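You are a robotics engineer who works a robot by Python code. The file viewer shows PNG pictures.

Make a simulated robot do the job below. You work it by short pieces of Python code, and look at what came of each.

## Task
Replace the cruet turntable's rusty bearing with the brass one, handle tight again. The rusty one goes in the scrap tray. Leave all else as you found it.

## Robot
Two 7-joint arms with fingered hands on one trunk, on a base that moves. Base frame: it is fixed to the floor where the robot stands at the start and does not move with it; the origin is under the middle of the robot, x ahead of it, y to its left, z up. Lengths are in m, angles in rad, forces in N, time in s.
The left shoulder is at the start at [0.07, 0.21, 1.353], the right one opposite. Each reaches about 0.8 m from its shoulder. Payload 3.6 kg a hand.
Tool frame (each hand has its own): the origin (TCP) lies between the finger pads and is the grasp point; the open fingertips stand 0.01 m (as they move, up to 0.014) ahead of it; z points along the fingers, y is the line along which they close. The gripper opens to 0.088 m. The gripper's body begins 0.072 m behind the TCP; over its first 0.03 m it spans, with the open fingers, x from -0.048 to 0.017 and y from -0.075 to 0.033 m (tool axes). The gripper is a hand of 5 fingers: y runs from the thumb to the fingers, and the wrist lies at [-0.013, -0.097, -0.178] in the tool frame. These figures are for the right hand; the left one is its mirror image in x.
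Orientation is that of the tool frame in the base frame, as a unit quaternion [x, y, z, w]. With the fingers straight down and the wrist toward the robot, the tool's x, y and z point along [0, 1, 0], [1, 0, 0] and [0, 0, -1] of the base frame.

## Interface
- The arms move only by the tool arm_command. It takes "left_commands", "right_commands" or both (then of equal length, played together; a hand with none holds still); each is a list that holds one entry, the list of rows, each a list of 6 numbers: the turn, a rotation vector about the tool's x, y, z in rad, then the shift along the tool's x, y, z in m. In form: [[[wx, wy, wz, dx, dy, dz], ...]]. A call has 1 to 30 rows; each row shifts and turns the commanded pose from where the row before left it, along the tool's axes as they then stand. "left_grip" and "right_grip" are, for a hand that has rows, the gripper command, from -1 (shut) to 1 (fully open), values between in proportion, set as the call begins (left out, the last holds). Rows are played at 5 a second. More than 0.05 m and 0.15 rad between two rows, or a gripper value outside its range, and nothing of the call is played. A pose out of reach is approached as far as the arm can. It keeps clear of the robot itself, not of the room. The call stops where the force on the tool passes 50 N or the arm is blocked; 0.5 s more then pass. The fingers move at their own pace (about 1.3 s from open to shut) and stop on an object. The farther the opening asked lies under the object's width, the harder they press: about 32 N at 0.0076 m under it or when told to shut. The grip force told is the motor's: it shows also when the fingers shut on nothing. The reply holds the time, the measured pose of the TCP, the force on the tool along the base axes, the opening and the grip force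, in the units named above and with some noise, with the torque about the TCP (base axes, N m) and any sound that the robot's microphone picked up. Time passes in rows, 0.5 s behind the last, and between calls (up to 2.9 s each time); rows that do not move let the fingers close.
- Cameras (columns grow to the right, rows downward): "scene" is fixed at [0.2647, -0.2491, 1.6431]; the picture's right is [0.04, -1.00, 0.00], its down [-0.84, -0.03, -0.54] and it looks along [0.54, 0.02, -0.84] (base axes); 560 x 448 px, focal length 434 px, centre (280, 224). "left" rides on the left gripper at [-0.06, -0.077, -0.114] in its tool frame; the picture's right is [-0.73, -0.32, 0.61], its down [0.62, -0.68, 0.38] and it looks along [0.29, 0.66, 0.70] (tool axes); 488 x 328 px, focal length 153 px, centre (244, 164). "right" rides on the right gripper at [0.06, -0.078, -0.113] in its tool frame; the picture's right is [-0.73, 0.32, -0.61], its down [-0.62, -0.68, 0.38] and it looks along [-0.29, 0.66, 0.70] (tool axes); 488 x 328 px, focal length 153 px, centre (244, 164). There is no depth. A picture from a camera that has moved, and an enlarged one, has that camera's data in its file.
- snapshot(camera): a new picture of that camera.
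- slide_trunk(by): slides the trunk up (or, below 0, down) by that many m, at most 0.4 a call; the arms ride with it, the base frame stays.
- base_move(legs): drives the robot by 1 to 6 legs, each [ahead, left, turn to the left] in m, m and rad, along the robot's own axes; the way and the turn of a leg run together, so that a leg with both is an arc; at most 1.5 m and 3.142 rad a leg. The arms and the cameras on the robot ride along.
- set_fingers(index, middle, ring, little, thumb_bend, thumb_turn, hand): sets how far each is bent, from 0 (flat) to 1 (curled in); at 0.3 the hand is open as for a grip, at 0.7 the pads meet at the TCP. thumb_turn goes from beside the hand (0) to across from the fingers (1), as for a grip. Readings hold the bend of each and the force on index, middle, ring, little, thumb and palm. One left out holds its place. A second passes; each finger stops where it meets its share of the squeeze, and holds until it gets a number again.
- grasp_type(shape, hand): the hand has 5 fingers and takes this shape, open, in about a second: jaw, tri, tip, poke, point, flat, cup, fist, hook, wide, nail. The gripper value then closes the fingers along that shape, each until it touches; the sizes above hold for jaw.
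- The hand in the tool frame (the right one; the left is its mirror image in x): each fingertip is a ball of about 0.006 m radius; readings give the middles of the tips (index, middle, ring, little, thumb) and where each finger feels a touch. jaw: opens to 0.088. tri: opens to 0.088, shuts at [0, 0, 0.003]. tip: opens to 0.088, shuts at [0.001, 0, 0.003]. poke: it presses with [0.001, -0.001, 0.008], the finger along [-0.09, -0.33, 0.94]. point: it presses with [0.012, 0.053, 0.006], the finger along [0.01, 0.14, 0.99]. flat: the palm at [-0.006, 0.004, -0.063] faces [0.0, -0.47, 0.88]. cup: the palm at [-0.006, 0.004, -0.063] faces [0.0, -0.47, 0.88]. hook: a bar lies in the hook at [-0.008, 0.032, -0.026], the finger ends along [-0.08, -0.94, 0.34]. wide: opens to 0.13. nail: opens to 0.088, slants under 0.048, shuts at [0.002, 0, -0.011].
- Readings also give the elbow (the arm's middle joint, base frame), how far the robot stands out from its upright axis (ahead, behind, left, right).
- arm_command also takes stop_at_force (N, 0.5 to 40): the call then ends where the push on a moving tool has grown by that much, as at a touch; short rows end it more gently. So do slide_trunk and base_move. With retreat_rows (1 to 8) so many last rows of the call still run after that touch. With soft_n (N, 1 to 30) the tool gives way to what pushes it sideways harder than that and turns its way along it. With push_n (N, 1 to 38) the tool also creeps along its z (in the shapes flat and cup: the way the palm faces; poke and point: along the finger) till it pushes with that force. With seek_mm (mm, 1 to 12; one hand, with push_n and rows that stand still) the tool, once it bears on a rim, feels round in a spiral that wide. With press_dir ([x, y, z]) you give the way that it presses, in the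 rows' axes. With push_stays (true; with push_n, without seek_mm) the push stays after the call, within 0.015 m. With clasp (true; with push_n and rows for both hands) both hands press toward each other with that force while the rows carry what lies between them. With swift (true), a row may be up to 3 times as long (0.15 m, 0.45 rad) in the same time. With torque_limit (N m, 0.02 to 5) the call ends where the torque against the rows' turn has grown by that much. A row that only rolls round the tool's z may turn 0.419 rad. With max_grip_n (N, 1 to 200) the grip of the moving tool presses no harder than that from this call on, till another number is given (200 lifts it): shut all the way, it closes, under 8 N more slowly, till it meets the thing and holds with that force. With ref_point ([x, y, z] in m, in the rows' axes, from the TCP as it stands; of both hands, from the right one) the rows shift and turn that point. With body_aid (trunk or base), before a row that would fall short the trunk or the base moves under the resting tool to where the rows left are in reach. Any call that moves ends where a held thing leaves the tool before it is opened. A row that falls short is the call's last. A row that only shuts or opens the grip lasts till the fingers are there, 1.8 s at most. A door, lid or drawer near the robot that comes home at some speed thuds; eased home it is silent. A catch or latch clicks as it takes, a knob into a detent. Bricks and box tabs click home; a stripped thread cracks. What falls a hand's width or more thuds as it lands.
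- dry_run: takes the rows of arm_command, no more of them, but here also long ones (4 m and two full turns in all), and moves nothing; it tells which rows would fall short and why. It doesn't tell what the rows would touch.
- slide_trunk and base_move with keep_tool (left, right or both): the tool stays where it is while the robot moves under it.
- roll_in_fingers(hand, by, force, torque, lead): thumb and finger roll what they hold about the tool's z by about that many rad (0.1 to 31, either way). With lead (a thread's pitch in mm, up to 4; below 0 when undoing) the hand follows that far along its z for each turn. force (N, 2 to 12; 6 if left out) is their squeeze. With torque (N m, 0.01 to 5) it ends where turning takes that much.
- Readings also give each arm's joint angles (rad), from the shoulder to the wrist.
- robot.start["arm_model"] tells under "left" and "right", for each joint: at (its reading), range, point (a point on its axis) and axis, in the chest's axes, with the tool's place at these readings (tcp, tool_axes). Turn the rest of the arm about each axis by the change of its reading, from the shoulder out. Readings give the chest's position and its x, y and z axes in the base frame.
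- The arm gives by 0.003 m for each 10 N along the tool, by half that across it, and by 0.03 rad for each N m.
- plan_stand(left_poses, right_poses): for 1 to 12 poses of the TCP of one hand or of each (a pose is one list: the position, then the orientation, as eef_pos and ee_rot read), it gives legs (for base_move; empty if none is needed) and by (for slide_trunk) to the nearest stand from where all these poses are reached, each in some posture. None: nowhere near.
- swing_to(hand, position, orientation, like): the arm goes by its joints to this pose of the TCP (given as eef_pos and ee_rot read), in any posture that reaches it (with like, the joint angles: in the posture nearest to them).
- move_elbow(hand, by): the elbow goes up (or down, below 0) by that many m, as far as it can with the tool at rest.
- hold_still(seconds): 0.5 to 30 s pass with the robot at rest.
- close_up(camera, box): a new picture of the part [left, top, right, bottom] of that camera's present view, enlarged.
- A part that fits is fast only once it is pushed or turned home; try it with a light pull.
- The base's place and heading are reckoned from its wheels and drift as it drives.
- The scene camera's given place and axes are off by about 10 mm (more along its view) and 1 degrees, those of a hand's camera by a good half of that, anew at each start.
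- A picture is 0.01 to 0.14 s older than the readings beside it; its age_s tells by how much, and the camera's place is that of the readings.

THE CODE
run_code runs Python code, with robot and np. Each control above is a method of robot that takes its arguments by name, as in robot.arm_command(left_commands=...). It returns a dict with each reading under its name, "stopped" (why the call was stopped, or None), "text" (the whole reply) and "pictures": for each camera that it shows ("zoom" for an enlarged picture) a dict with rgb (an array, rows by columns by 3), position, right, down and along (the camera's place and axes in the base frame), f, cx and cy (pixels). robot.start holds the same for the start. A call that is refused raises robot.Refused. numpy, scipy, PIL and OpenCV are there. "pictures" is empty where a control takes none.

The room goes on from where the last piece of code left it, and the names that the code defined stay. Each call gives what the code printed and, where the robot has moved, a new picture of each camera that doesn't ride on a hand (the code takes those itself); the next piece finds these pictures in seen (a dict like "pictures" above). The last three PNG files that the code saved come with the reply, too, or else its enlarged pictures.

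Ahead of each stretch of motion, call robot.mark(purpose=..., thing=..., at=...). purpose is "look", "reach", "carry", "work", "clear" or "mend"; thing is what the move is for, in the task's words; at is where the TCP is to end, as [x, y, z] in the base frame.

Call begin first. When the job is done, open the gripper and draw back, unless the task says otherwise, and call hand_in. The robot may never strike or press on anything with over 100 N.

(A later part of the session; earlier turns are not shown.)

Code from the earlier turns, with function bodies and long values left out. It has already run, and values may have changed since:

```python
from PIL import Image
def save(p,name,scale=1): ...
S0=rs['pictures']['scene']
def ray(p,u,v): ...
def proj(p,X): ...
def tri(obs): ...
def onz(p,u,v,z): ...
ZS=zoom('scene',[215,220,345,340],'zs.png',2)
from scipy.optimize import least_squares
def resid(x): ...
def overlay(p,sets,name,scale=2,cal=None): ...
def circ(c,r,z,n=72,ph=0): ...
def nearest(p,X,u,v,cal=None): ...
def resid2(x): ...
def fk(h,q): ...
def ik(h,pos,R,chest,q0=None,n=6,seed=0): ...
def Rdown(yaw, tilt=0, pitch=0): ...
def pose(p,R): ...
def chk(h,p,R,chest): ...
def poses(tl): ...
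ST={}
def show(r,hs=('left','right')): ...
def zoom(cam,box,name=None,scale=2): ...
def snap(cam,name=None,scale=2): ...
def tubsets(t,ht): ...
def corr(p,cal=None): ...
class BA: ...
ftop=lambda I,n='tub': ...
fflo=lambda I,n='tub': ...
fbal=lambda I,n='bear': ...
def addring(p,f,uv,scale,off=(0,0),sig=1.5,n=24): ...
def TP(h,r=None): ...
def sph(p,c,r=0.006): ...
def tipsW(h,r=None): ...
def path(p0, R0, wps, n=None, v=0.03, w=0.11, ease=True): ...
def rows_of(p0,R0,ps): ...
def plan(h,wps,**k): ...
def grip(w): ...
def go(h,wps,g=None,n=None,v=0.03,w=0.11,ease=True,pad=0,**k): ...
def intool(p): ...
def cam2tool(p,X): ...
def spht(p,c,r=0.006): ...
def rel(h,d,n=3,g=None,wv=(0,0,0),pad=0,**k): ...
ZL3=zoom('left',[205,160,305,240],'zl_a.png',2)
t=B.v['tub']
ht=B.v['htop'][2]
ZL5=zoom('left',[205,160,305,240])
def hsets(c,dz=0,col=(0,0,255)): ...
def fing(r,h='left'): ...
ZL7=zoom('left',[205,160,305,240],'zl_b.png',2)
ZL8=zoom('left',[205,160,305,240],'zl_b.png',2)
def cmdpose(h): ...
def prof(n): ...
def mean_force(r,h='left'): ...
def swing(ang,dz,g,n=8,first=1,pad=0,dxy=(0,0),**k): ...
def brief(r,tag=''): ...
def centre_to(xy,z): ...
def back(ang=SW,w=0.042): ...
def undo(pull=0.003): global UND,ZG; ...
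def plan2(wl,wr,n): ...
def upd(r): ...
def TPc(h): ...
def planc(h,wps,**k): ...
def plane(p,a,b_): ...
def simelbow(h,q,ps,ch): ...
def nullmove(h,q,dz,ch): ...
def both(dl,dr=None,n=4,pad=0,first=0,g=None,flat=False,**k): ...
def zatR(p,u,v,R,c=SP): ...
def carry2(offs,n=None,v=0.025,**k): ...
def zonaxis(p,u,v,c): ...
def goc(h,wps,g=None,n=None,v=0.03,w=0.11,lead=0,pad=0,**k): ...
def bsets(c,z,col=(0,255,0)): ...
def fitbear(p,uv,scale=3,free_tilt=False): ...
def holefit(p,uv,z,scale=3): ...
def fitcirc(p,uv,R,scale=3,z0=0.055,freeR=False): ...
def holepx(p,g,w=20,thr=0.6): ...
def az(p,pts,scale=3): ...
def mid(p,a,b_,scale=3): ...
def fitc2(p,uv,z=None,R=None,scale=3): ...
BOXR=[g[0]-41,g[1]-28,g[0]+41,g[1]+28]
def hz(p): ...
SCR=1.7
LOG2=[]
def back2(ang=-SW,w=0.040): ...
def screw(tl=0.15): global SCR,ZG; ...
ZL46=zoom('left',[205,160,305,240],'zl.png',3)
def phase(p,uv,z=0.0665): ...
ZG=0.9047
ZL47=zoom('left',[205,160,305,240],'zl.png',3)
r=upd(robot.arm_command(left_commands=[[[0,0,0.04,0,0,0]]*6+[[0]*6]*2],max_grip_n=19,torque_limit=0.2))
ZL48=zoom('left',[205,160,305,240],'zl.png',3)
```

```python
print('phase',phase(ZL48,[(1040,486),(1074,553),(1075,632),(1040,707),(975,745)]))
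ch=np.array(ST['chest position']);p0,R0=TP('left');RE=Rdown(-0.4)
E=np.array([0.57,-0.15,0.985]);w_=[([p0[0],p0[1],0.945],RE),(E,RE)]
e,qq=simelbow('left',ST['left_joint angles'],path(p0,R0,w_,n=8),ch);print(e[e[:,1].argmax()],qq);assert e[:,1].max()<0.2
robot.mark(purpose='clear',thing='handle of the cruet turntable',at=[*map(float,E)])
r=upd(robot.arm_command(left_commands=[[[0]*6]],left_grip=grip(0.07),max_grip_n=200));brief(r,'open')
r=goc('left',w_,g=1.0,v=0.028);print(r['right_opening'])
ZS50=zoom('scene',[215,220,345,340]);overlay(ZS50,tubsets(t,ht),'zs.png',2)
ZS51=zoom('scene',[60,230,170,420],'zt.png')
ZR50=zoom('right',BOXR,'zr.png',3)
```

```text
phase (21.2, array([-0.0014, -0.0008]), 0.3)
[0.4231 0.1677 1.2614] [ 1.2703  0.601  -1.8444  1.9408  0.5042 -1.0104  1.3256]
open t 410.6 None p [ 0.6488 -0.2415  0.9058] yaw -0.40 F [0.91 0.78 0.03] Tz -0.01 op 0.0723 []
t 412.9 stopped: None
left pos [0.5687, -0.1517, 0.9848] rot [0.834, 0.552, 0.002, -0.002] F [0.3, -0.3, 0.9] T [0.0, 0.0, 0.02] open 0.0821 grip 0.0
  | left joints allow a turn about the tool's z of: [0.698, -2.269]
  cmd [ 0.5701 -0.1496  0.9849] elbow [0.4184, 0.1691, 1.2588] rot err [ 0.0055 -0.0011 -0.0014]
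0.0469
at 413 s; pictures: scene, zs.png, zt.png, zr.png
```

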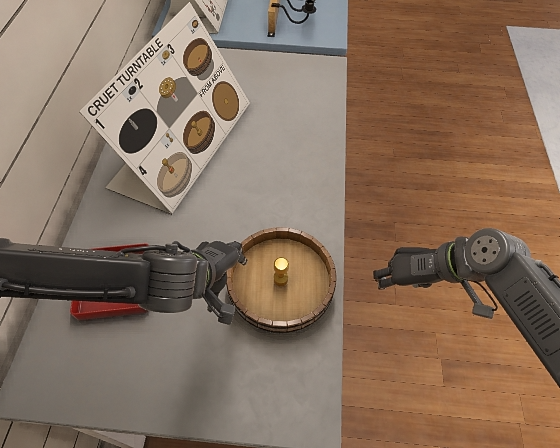

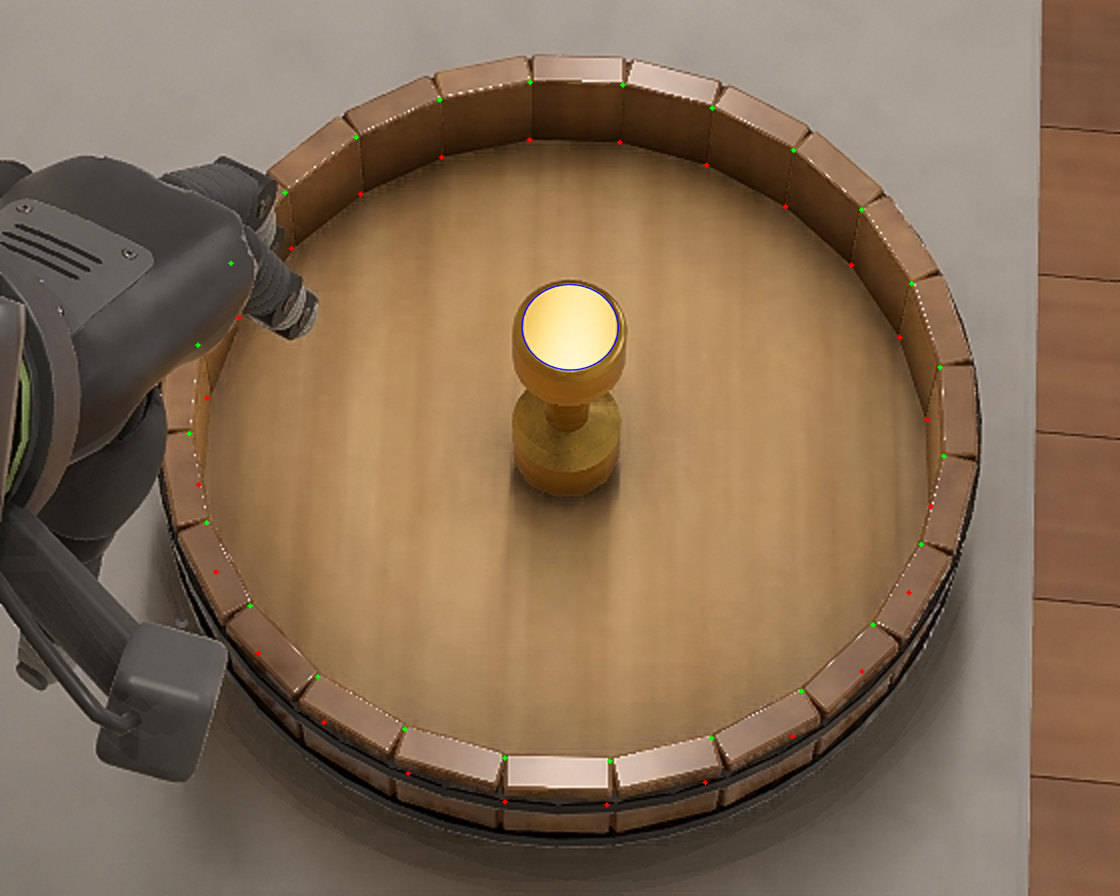

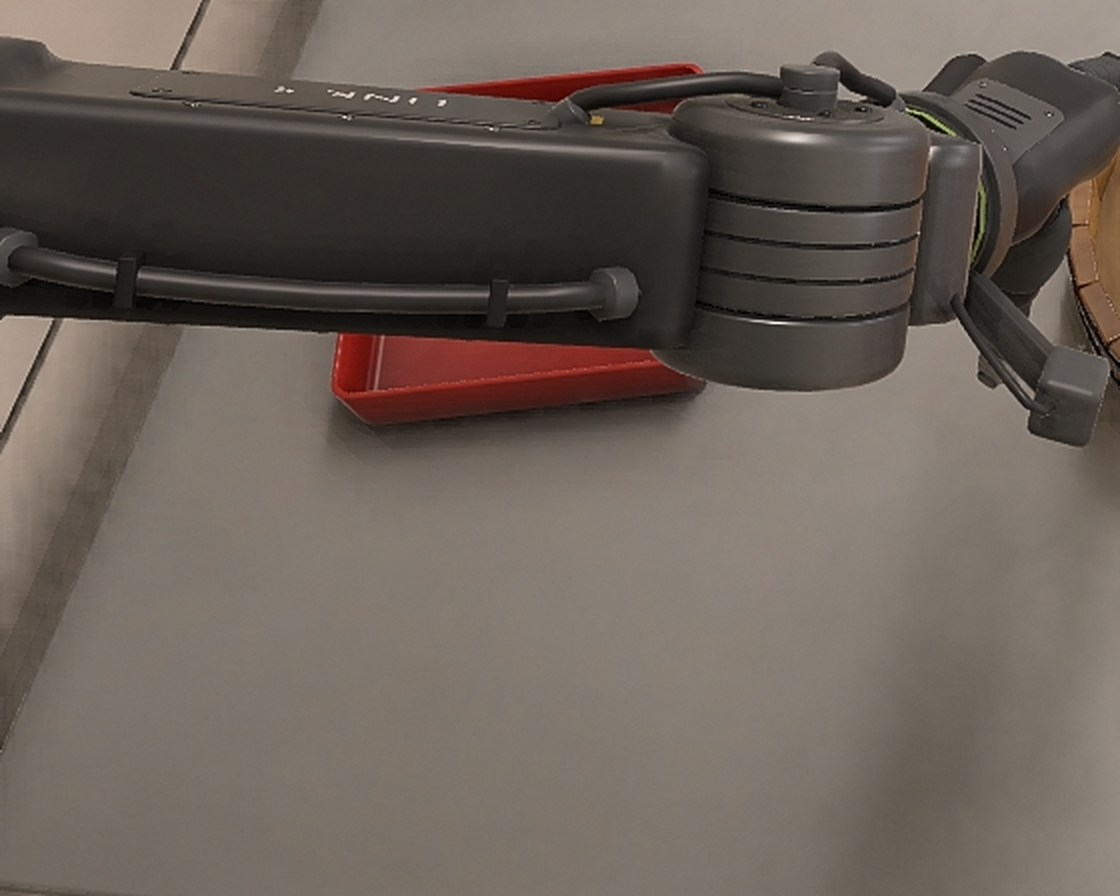

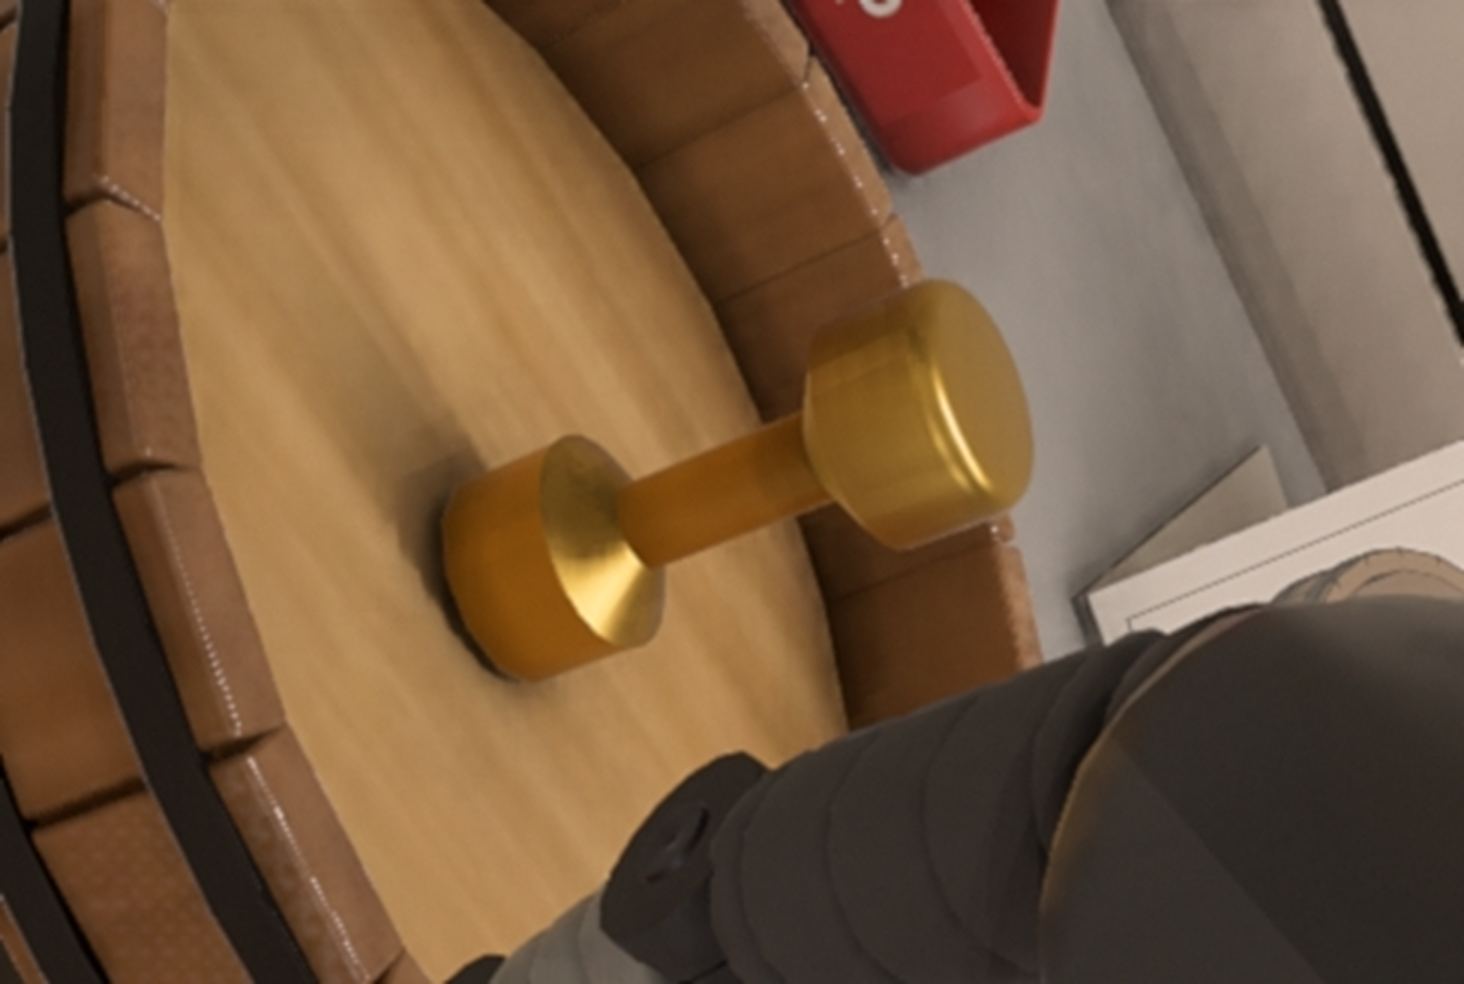

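```python
def topc(p):
    a=np.asarray(p['rgb']).astype(float)[135:195,250:320];m=(a[...,0]>235)&(a[...,1]>200);yy,xx=np.nonzero(m);return np.array([xx.mean()+250,yy.mean()+135]).round(2),m.sum()
print(topc(ZS),topc(ZS50))
Lf=snap('left','l.png');Rf=snap('right');g2=proj(corr(Rf),[0.64,0.114,0.81]);zoom('right',[g2[0]-45,g2[1]-30,g2[0]+45,g2[1]+30],'zr.png')
Sf=snap('scene');a=np.asarray(Sf['rgb']).astype(float);b0_=np.asarray(S0['rgb']).astype(float)
Image.fromarray(np.hstack([b0_,a]).astype(np.uint8)).save('cmp.png')
```

```text
(array([284.65, 163.16]), np.int64(1548)) (array([284.85, 163.25]), np.int64(1551))
at 413 s; pictures: l.png, zr.png, cmp.png
```

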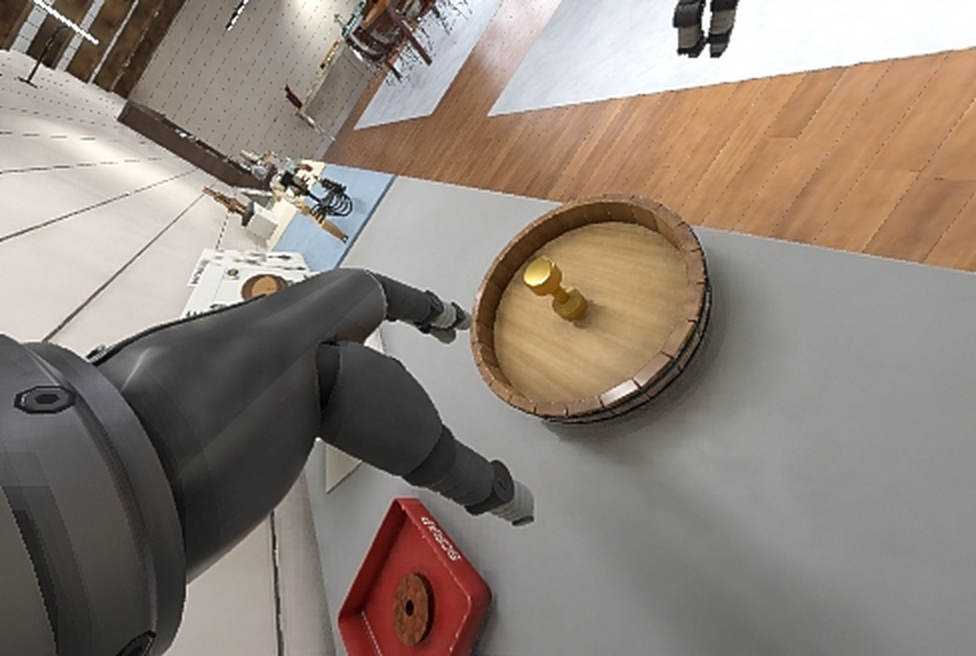

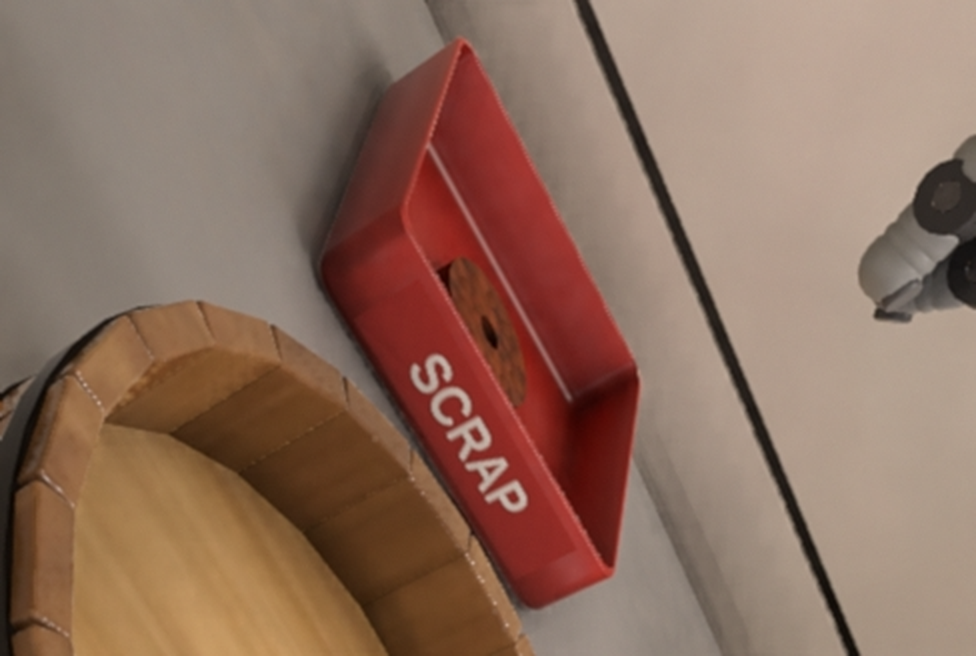

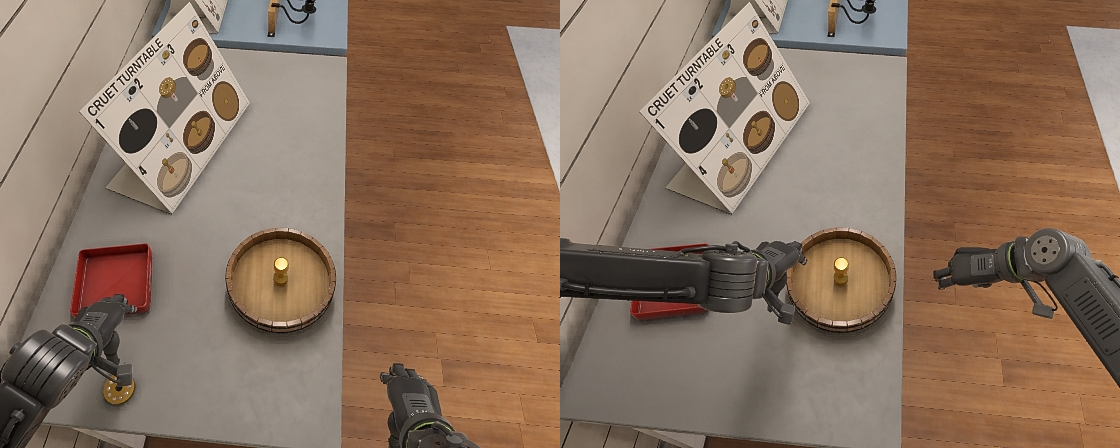

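Request:
hand_in()

```text
Handed in.
```

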